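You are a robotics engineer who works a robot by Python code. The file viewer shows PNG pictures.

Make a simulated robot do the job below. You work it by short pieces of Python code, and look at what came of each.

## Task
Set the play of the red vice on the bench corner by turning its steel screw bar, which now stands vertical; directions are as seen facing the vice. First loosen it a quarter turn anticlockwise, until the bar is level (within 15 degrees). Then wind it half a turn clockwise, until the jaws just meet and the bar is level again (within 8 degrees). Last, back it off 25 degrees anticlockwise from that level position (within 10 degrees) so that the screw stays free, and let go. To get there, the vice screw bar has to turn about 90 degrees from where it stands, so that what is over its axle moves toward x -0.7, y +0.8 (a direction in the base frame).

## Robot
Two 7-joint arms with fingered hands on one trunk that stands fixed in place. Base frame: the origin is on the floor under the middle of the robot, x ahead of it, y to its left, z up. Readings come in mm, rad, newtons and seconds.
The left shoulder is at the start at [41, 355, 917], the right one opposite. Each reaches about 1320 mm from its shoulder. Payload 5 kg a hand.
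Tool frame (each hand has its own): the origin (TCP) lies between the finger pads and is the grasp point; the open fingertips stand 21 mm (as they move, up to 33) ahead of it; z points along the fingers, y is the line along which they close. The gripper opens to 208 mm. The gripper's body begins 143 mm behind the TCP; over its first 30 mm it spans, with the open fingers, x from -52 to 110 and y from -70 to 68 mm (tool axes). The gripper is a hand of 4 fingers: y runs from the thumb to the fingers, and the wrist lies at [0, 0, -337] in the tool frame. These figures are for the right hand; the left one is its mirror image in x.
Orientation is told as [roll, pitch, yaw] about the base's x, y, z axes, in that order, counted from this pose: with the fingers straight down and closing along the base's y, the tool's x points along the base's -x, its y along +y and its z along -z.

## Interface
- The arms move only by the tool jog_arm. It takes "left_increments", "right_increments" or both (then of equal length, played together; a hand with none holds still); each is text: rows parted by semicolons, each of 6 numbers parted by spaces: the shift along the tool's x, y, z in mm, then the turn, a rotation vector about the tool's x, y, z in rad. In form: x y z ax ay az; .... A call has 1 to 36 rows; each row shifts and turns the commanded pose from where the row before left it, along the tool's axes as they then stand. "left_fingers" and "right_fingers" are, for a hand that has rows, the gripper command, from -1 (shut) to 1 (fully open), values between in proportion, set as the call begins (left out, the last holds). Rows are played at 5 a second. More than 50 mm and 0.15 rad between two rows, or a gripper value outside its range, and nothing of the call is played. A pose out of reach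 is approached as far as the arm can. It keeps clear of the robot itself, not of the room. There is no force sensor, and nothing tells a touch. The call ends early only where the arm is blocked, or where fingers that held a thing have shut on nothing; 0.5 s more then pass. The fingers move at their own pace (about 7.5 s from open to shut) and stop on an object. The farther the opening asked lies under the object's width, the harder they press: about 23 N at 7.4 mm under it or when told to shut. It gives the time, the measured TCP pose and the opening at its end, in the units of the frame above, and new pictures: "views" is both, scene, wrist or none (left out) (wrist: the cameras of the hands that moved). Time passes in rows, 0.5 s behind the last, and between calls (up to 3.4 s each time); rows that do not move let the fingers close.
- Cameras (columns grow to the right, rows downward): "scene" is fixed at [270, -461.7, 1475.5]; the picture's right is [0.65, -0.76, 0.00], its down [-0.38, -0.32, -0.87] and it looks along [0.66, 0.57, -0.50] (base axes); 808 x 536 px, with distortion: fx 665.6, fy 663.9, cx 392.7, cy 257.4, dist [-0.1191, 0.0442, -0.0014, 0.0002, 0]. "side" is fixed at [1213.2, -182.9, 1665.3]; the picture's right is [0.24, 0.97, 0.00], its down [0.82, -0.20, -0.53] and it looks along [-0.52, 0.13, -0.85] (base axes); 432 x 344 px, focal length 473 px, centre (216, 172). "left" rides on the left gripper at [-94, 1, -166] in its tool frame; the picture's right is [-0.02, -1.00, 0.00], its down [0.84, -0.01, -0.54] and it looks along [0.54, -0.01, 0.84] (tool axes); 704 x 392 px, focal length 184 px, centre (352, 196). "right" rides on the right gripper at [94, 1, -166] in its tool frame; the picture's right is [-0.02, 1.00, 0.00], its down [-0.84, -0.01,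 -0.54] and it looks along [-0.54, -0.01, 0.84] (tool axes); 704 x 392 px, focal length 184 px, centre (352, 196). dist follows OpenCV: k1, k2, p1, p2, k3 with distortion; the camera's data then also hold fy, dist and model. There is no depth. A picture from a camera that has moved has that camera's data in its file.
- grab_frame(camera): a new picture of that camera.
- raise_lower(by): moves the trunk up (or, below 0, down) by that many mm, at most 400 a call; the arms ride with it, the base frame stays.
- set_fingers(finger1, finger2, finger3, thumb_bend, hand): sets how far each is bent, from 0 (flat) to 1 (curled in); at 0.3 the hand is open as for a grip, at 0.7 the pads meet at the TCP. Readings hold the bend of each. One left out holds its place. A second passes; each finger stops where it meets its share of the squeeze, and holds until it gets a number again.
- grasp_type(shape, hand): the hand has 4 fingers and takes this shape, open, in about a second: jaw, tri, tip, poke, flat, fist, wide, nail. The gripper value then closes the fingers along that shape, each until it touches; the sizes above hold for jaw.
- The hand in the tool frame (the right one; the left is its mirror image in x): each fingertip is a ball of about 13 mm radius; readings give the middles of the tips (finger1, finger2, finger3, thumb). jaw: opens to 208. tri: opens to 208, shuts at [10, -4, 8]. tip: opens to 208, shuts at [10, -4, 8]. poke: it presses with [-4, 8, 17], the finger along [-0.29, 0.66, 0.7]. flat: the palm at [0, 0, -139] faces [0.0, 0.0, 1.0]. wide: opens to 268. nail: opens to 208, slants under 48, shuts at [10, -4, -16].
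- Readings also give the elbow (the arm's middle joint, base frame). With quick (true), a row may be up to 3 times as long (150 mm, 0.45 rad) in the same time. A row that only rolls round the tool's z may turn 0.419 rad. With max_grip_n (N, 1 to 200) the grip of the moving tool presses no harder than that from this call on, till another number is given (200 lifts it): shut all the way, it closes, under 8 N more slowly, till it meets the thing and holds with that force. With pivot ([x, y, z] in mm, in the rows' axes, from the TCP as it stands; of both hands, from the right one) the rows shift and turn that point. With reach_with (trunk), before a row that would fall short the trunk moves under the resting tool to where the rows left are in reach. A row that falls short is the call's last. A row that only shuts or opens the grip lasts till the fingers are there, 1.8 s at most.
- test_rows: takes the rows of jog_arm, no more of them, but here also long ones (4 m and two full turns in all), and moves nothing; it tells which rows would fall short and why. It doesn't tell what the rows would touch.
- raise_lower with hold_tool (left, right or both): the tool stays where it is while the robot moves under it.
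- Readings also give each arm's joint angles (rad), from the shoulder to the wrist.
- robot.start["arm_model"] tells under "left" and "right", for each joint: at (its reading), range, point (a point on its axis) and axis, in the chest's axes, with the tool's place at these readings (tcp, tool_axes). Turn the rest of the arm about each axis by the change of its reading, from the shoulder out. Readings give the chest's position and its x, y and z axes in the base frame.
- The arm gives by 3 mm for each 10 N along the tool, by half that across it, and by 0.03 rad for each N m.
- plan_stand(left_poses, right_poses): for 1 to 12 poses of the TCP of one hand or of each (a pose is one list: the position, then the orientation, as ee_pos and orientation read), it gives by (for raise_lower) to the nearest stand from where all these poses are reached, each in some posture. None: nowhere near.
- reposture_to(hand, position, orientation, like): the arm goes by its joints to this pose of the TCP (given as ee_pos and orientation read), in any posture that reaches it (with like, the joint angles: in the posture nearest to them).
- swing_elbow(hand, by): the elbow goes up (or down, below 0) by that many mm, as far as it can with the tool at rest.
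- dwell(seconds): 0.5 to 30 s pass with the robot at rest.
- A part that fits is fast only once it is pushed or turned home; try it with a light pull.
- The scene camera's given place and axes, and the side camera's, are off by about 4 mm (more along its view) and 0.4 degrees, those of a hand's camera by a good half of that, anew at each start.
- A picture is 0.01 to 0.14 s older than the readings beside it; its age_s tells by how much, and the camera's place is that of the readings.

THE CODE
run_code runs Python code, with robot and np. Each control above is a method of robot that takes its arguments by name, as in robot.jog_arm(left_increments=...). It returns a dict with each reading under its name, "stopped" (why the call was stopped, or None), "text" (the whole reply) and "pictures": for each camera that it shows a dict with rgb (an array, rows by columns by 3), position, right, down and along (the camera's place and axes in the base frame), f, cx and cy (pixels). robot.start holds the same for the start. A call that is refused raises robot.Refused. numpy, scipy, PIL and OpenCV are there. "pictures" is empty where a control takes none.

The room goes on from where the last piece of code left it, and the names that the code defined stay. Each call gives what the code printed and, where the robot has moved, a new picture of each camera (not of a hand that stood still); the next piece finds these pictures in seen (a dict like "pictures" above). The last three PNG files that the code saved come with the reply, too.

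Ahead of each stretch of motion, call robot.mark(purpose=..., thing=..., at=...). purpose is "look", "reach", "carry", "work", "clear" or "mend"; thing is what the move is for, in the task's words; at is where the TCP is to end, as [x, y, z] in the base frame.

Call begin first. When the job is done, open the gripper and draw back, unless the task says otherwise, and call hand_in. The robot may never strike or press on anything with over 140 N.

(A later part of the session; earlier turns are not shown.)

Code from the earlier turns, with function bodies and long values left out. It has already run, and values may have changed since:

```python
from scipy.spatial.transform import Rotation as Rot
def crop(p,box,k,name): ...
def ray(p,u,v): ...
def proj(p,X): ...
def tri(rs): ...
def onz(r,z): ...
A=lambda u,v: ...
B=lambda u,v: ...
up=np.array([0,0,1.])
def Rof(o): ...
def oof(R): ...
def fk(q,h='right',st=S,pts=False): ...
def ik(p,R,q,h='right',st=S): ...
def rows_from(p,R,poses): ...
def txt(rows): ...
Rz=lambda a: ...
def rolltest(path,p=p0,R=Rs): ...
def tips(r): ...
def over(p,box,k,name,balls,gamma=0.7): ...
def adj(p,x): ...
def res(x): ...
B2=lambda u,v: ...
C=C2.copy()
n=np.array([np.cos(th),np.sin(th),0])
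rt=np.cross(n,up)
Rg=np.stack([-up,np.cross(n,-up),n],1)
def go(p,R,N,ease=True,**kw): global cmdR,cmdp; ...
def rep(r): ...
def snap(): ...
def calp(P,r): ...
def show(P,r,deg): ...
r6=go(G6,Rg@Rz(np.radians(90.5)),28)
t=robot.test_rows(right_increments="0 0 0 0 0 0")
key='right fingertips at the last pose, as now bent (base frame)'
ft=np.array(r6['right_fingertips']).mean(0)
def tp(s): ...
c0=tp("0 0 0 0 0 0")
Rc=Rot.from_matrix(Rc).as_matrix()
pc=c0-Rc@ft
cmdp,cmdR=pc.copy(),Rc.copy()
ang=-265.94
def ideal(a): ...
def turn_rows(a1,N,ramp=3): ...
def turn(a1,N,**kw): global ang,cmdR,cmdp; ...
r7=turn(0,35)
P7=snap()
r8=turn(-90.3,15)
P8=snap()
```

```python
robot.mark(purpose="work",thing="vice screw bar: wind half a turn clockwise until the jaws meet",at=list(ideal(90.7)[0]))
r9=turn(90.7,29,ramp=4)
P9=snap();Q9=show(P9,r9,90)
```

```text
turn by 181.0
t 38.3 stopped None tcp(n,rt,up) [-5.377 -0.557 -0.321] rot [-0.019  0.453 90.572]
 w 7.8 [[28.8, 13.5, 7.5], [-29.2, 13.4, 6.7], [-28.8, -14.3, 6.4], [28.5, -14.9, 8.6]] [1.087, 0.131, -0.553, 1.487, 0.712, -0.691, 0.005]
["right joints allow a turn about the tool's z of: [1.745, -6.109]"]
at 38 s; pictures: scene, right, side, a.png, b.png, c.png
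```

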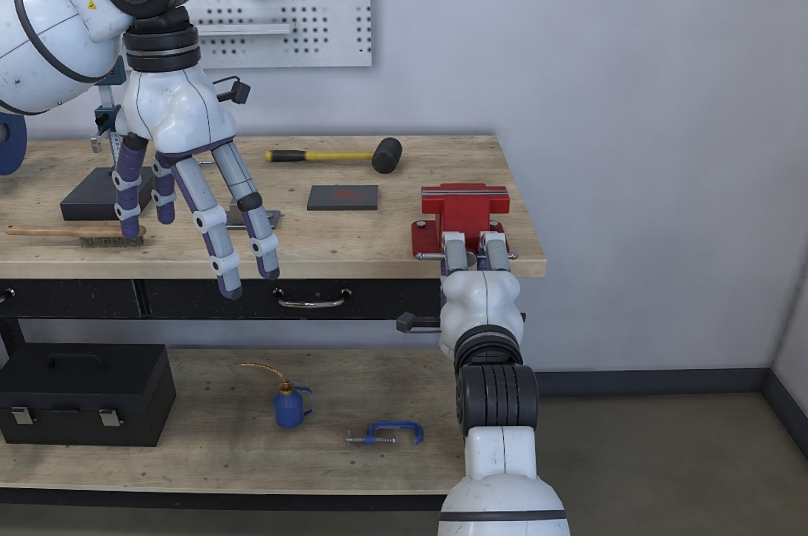

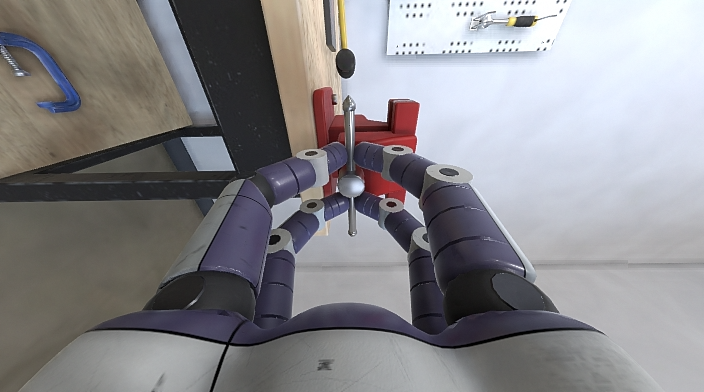

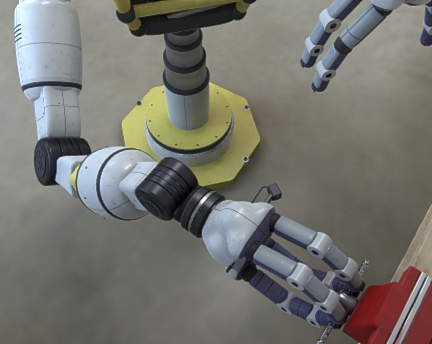

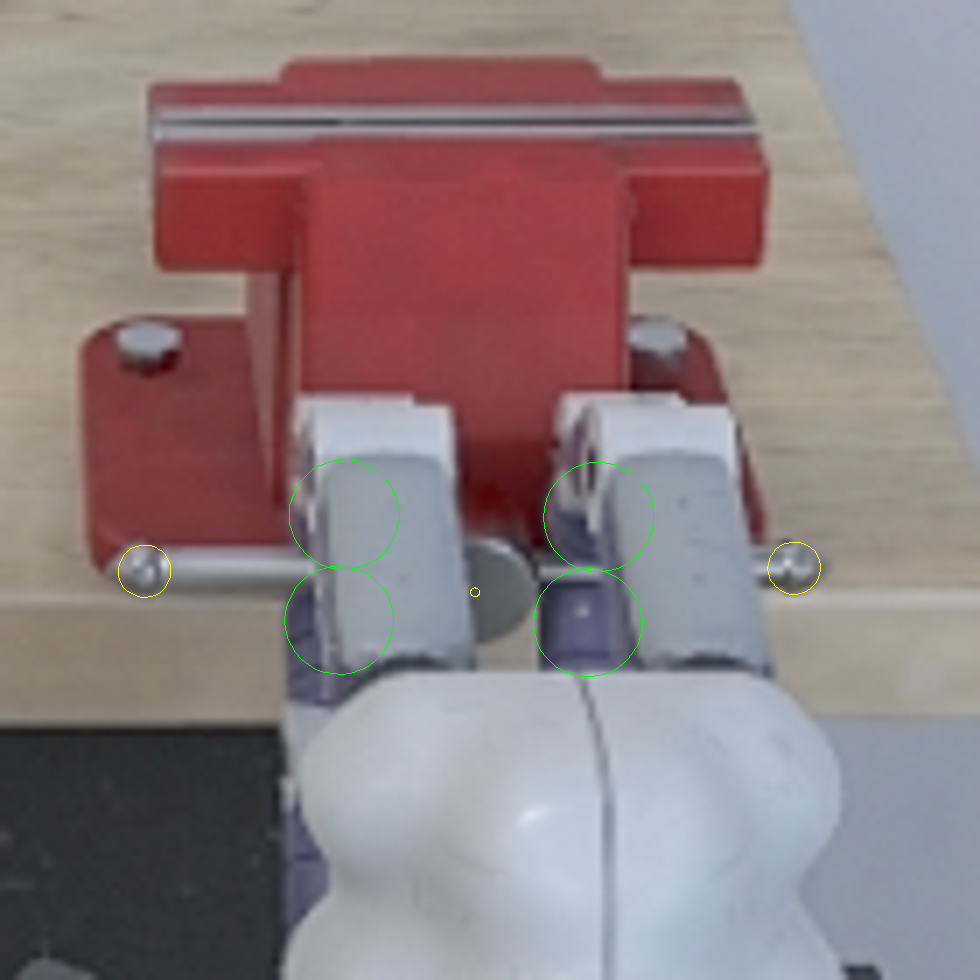

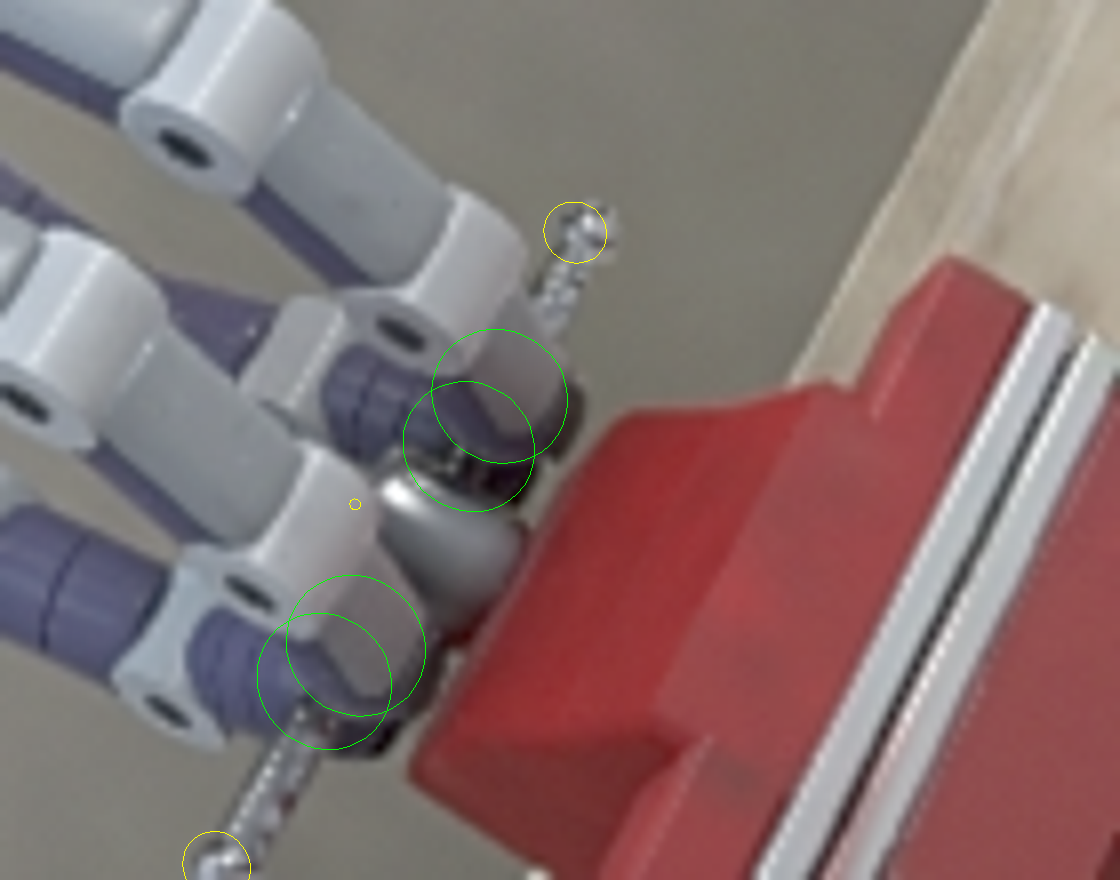

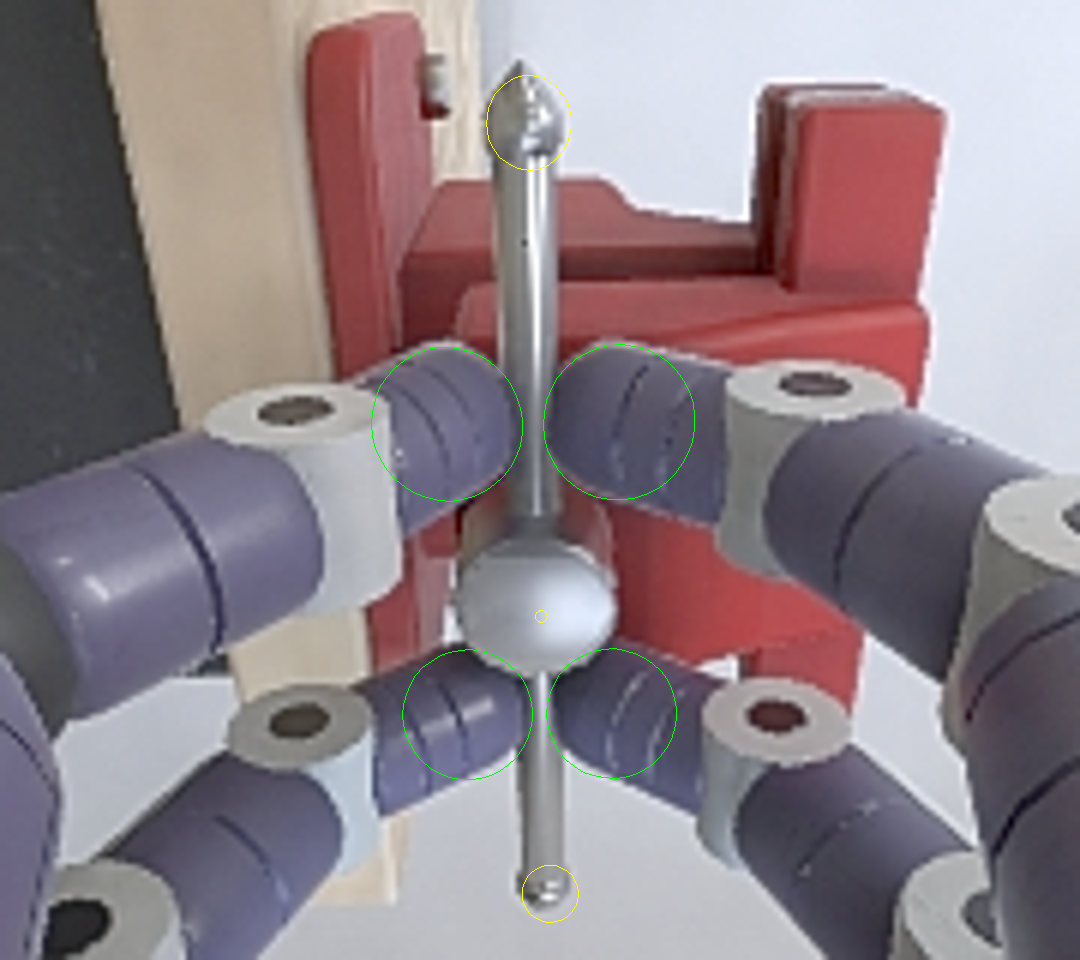

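```python
robot.mark(purpose="work",thing="vice screw bar: back off 25 degrees anticlockwise",at=list(ideal(65)[0]))
r10=turn(65,7,ramp=2)
P10=snap();Q10=show(P10,r10,65)
```

```text
turn by -25.7
t 40.0 stopped None tcp(n,rt,up) [-5.735 -0.603 -0.521] rot [-0.174  0.098 65.191]
 w 7.8 [[29.4, 14.4, 8.5], [-29.2, 13.4, 6.7], [-29.7, -14.8, 6.9], [30.3, -15.0, 6.9]] [1.157, 0.229, -0.707, 1.489, 0.712, -0.6, -0.272]
["right joints allow a turn about the tool's z of: [2.269, -5.76]"]
at 40 s; pictures: scene, right, side, a.png, b.png, c.png
```

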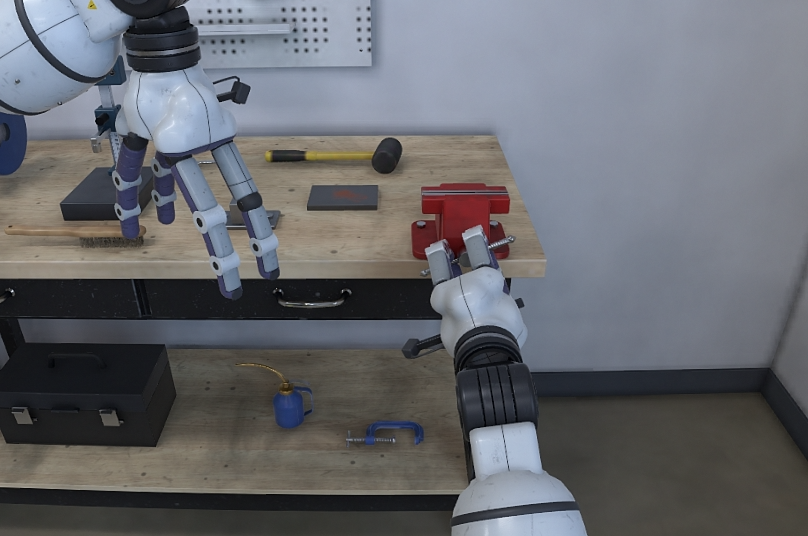

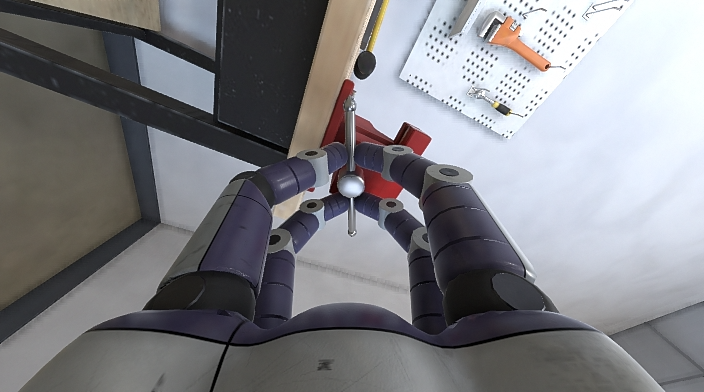

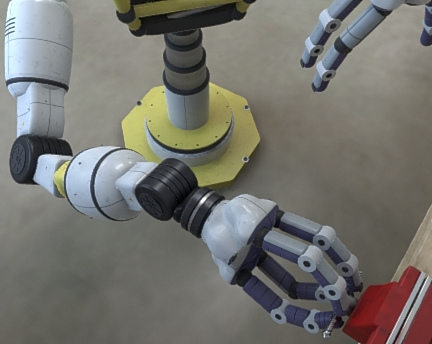

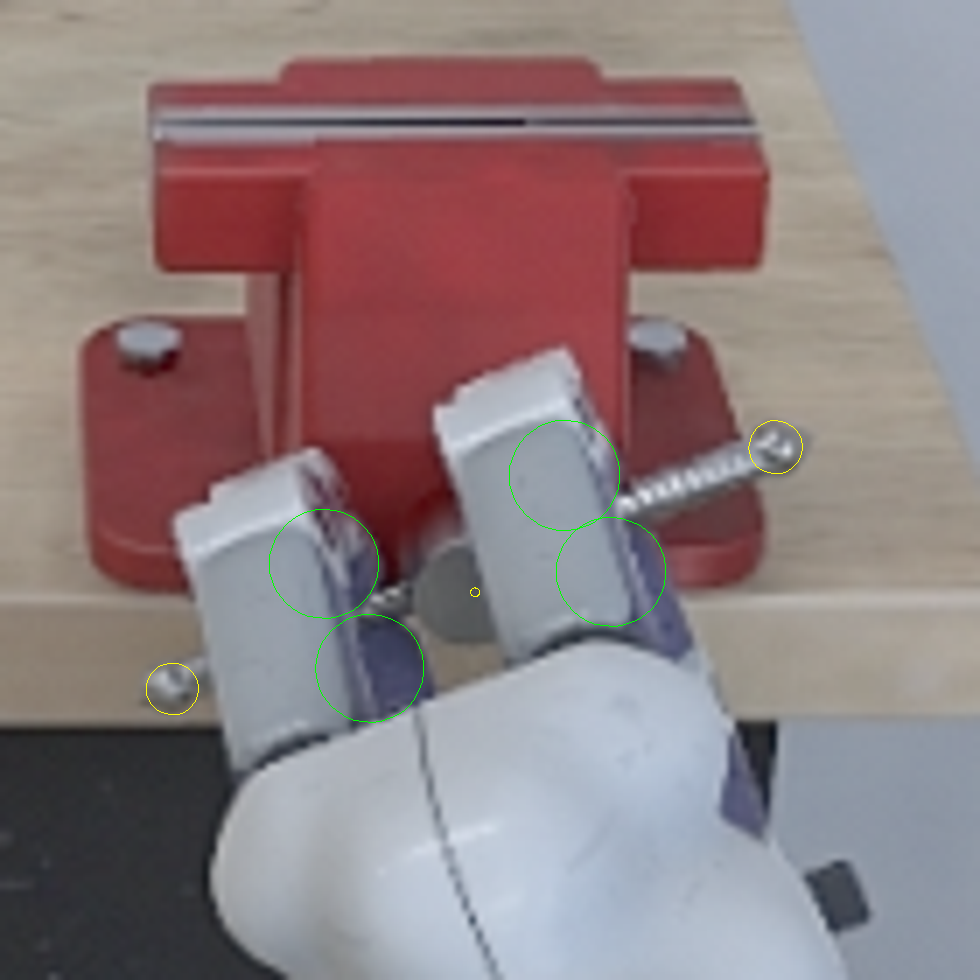

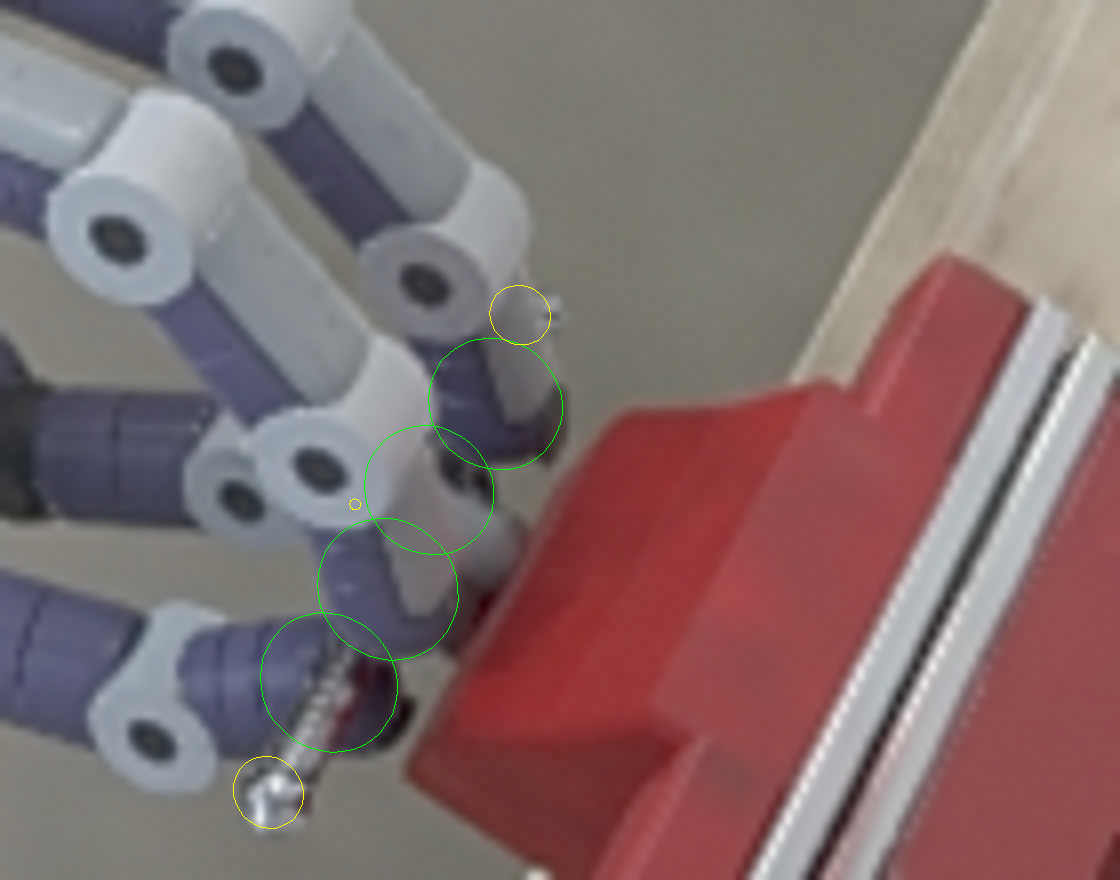

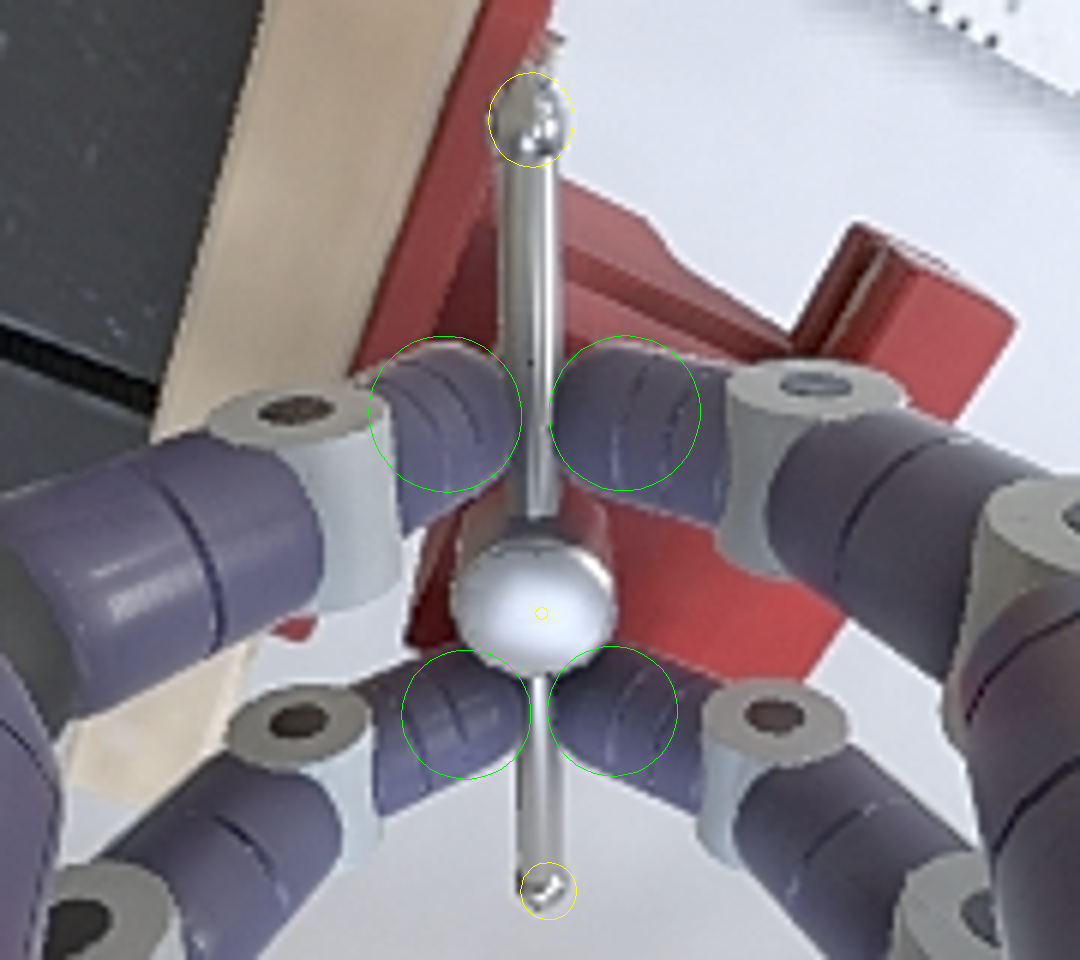

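```python
steps=[0,0,0,0,2,5,9,13,16,18,18,18,16,13,9,6,3]
rows=np.array([[0,0,-d,0,0,0] for d in steps],float)
t=robot.test_rows(right_increments=txt(rows))['text'];print(t);assert t.startswith('every row')
robot.mark(purpose="clear",thing="vice screw bar",at=list(cmdp-sum(steps)*n))
r11=robot.jog_arm(right_increments=txt(rows),right_fingers=0.0);rep(r11)
P11=snap();Q11=show(P11,r11,65)
```

```text
every row is in reach
right fingertips at the last pose, as now bent (base frame): [[917.0, -16.0, 947.0], [951.0, -56.0, 971.0], [959.0, -65.0, 945.0], [925.0, -24.0, 920.0]]
t 44.8 stopped None tcp(n,rt,up) [-153.402   -0.838    0.579] rot [-0.021  0.    64.904]
 w 102.9 [[29.2, 63.5, 7.8], [-29.4, 63.5, 8.2], [-29.2, -64.4, 7.9], [30.2, -63.7, 8.2]] [1.009, 0.435, -0.616, 1.866, 0.705, -0.73, -0.169]
at 45 s; pictures: scene, right, side, a.png, b.png, c.png
```

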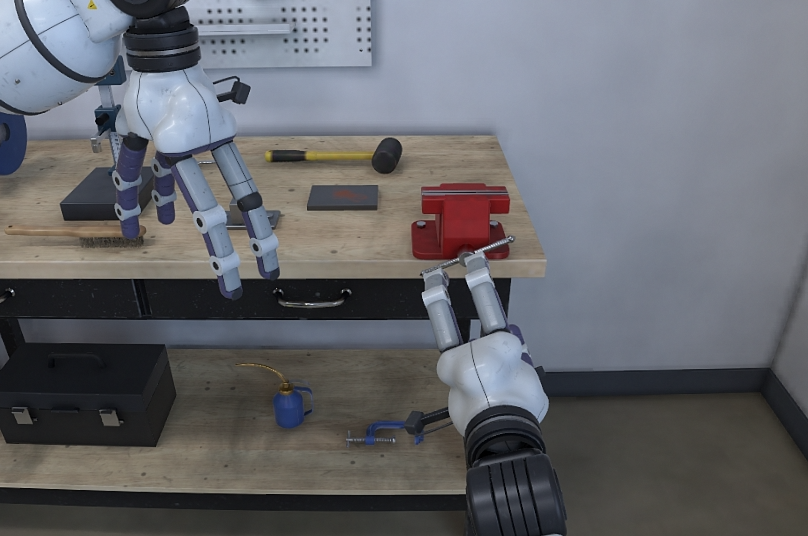

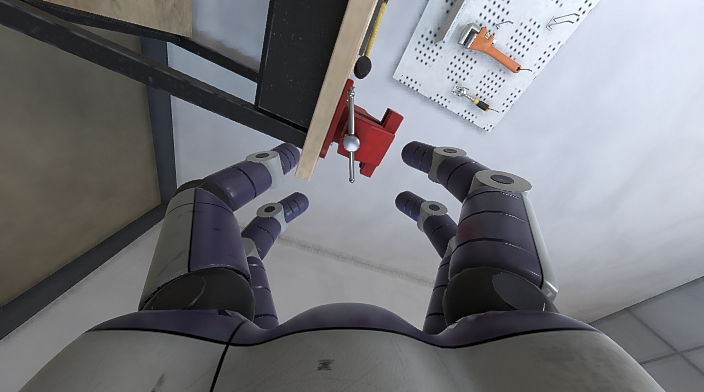

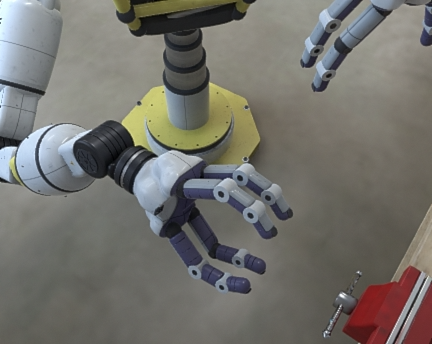

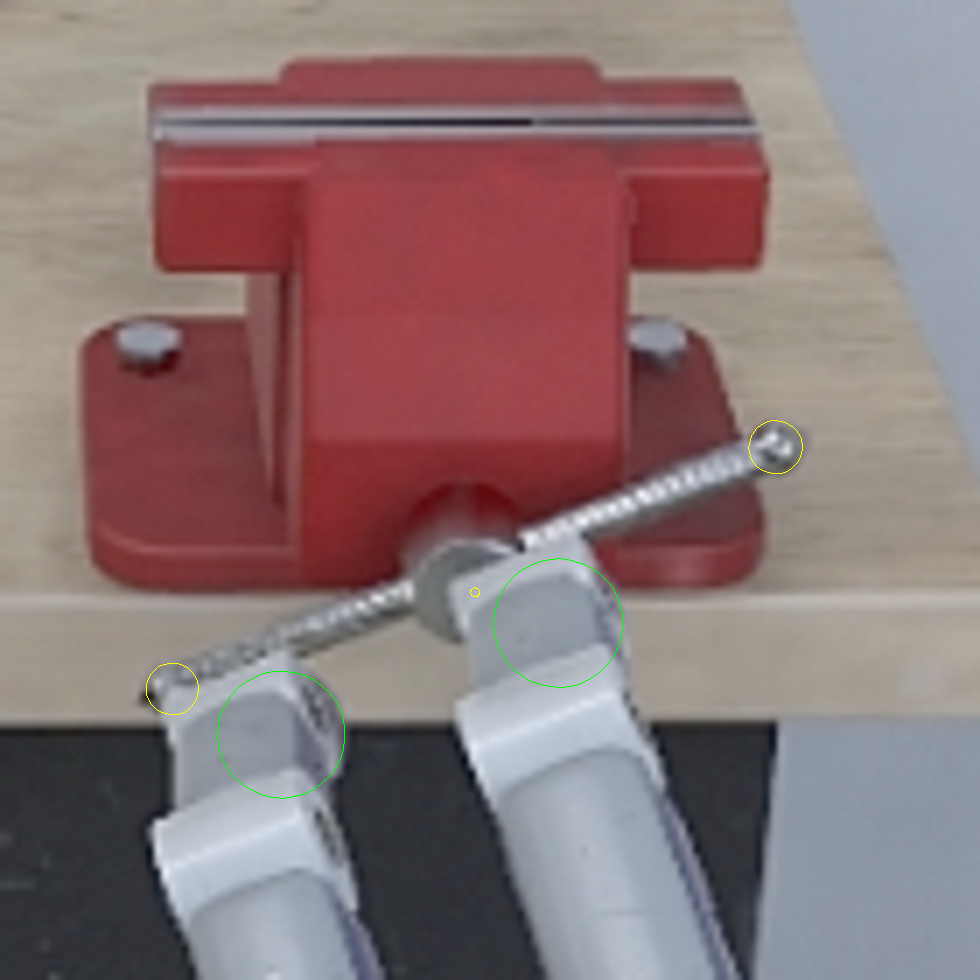

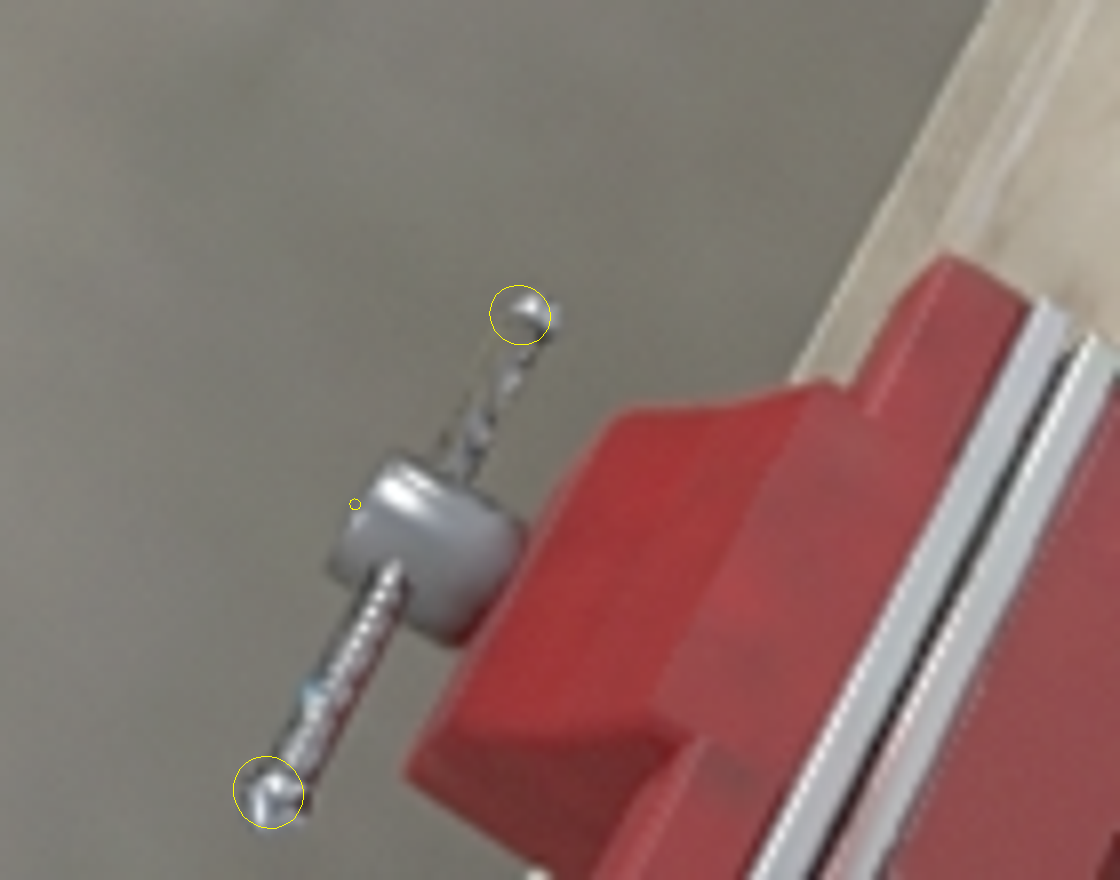

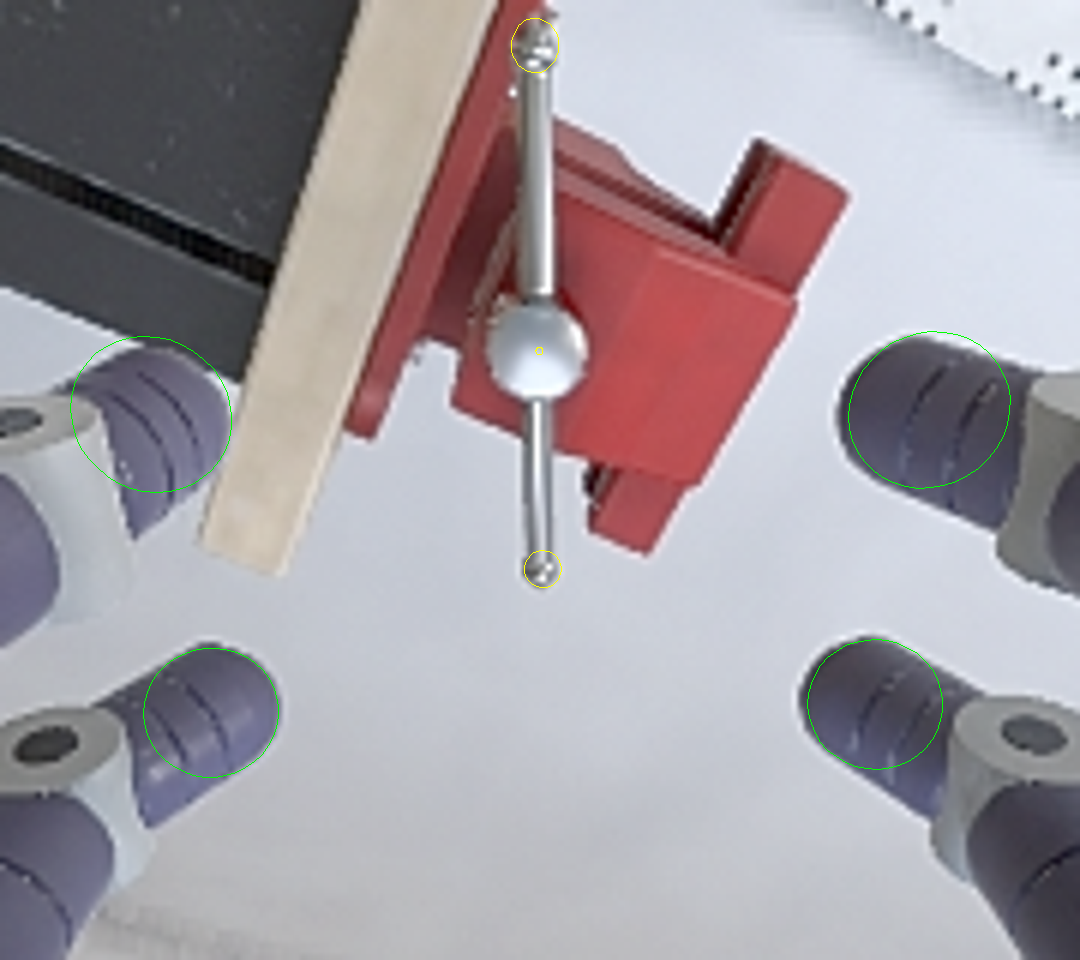

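Request:
hand_in()

```text
Handed in.
```

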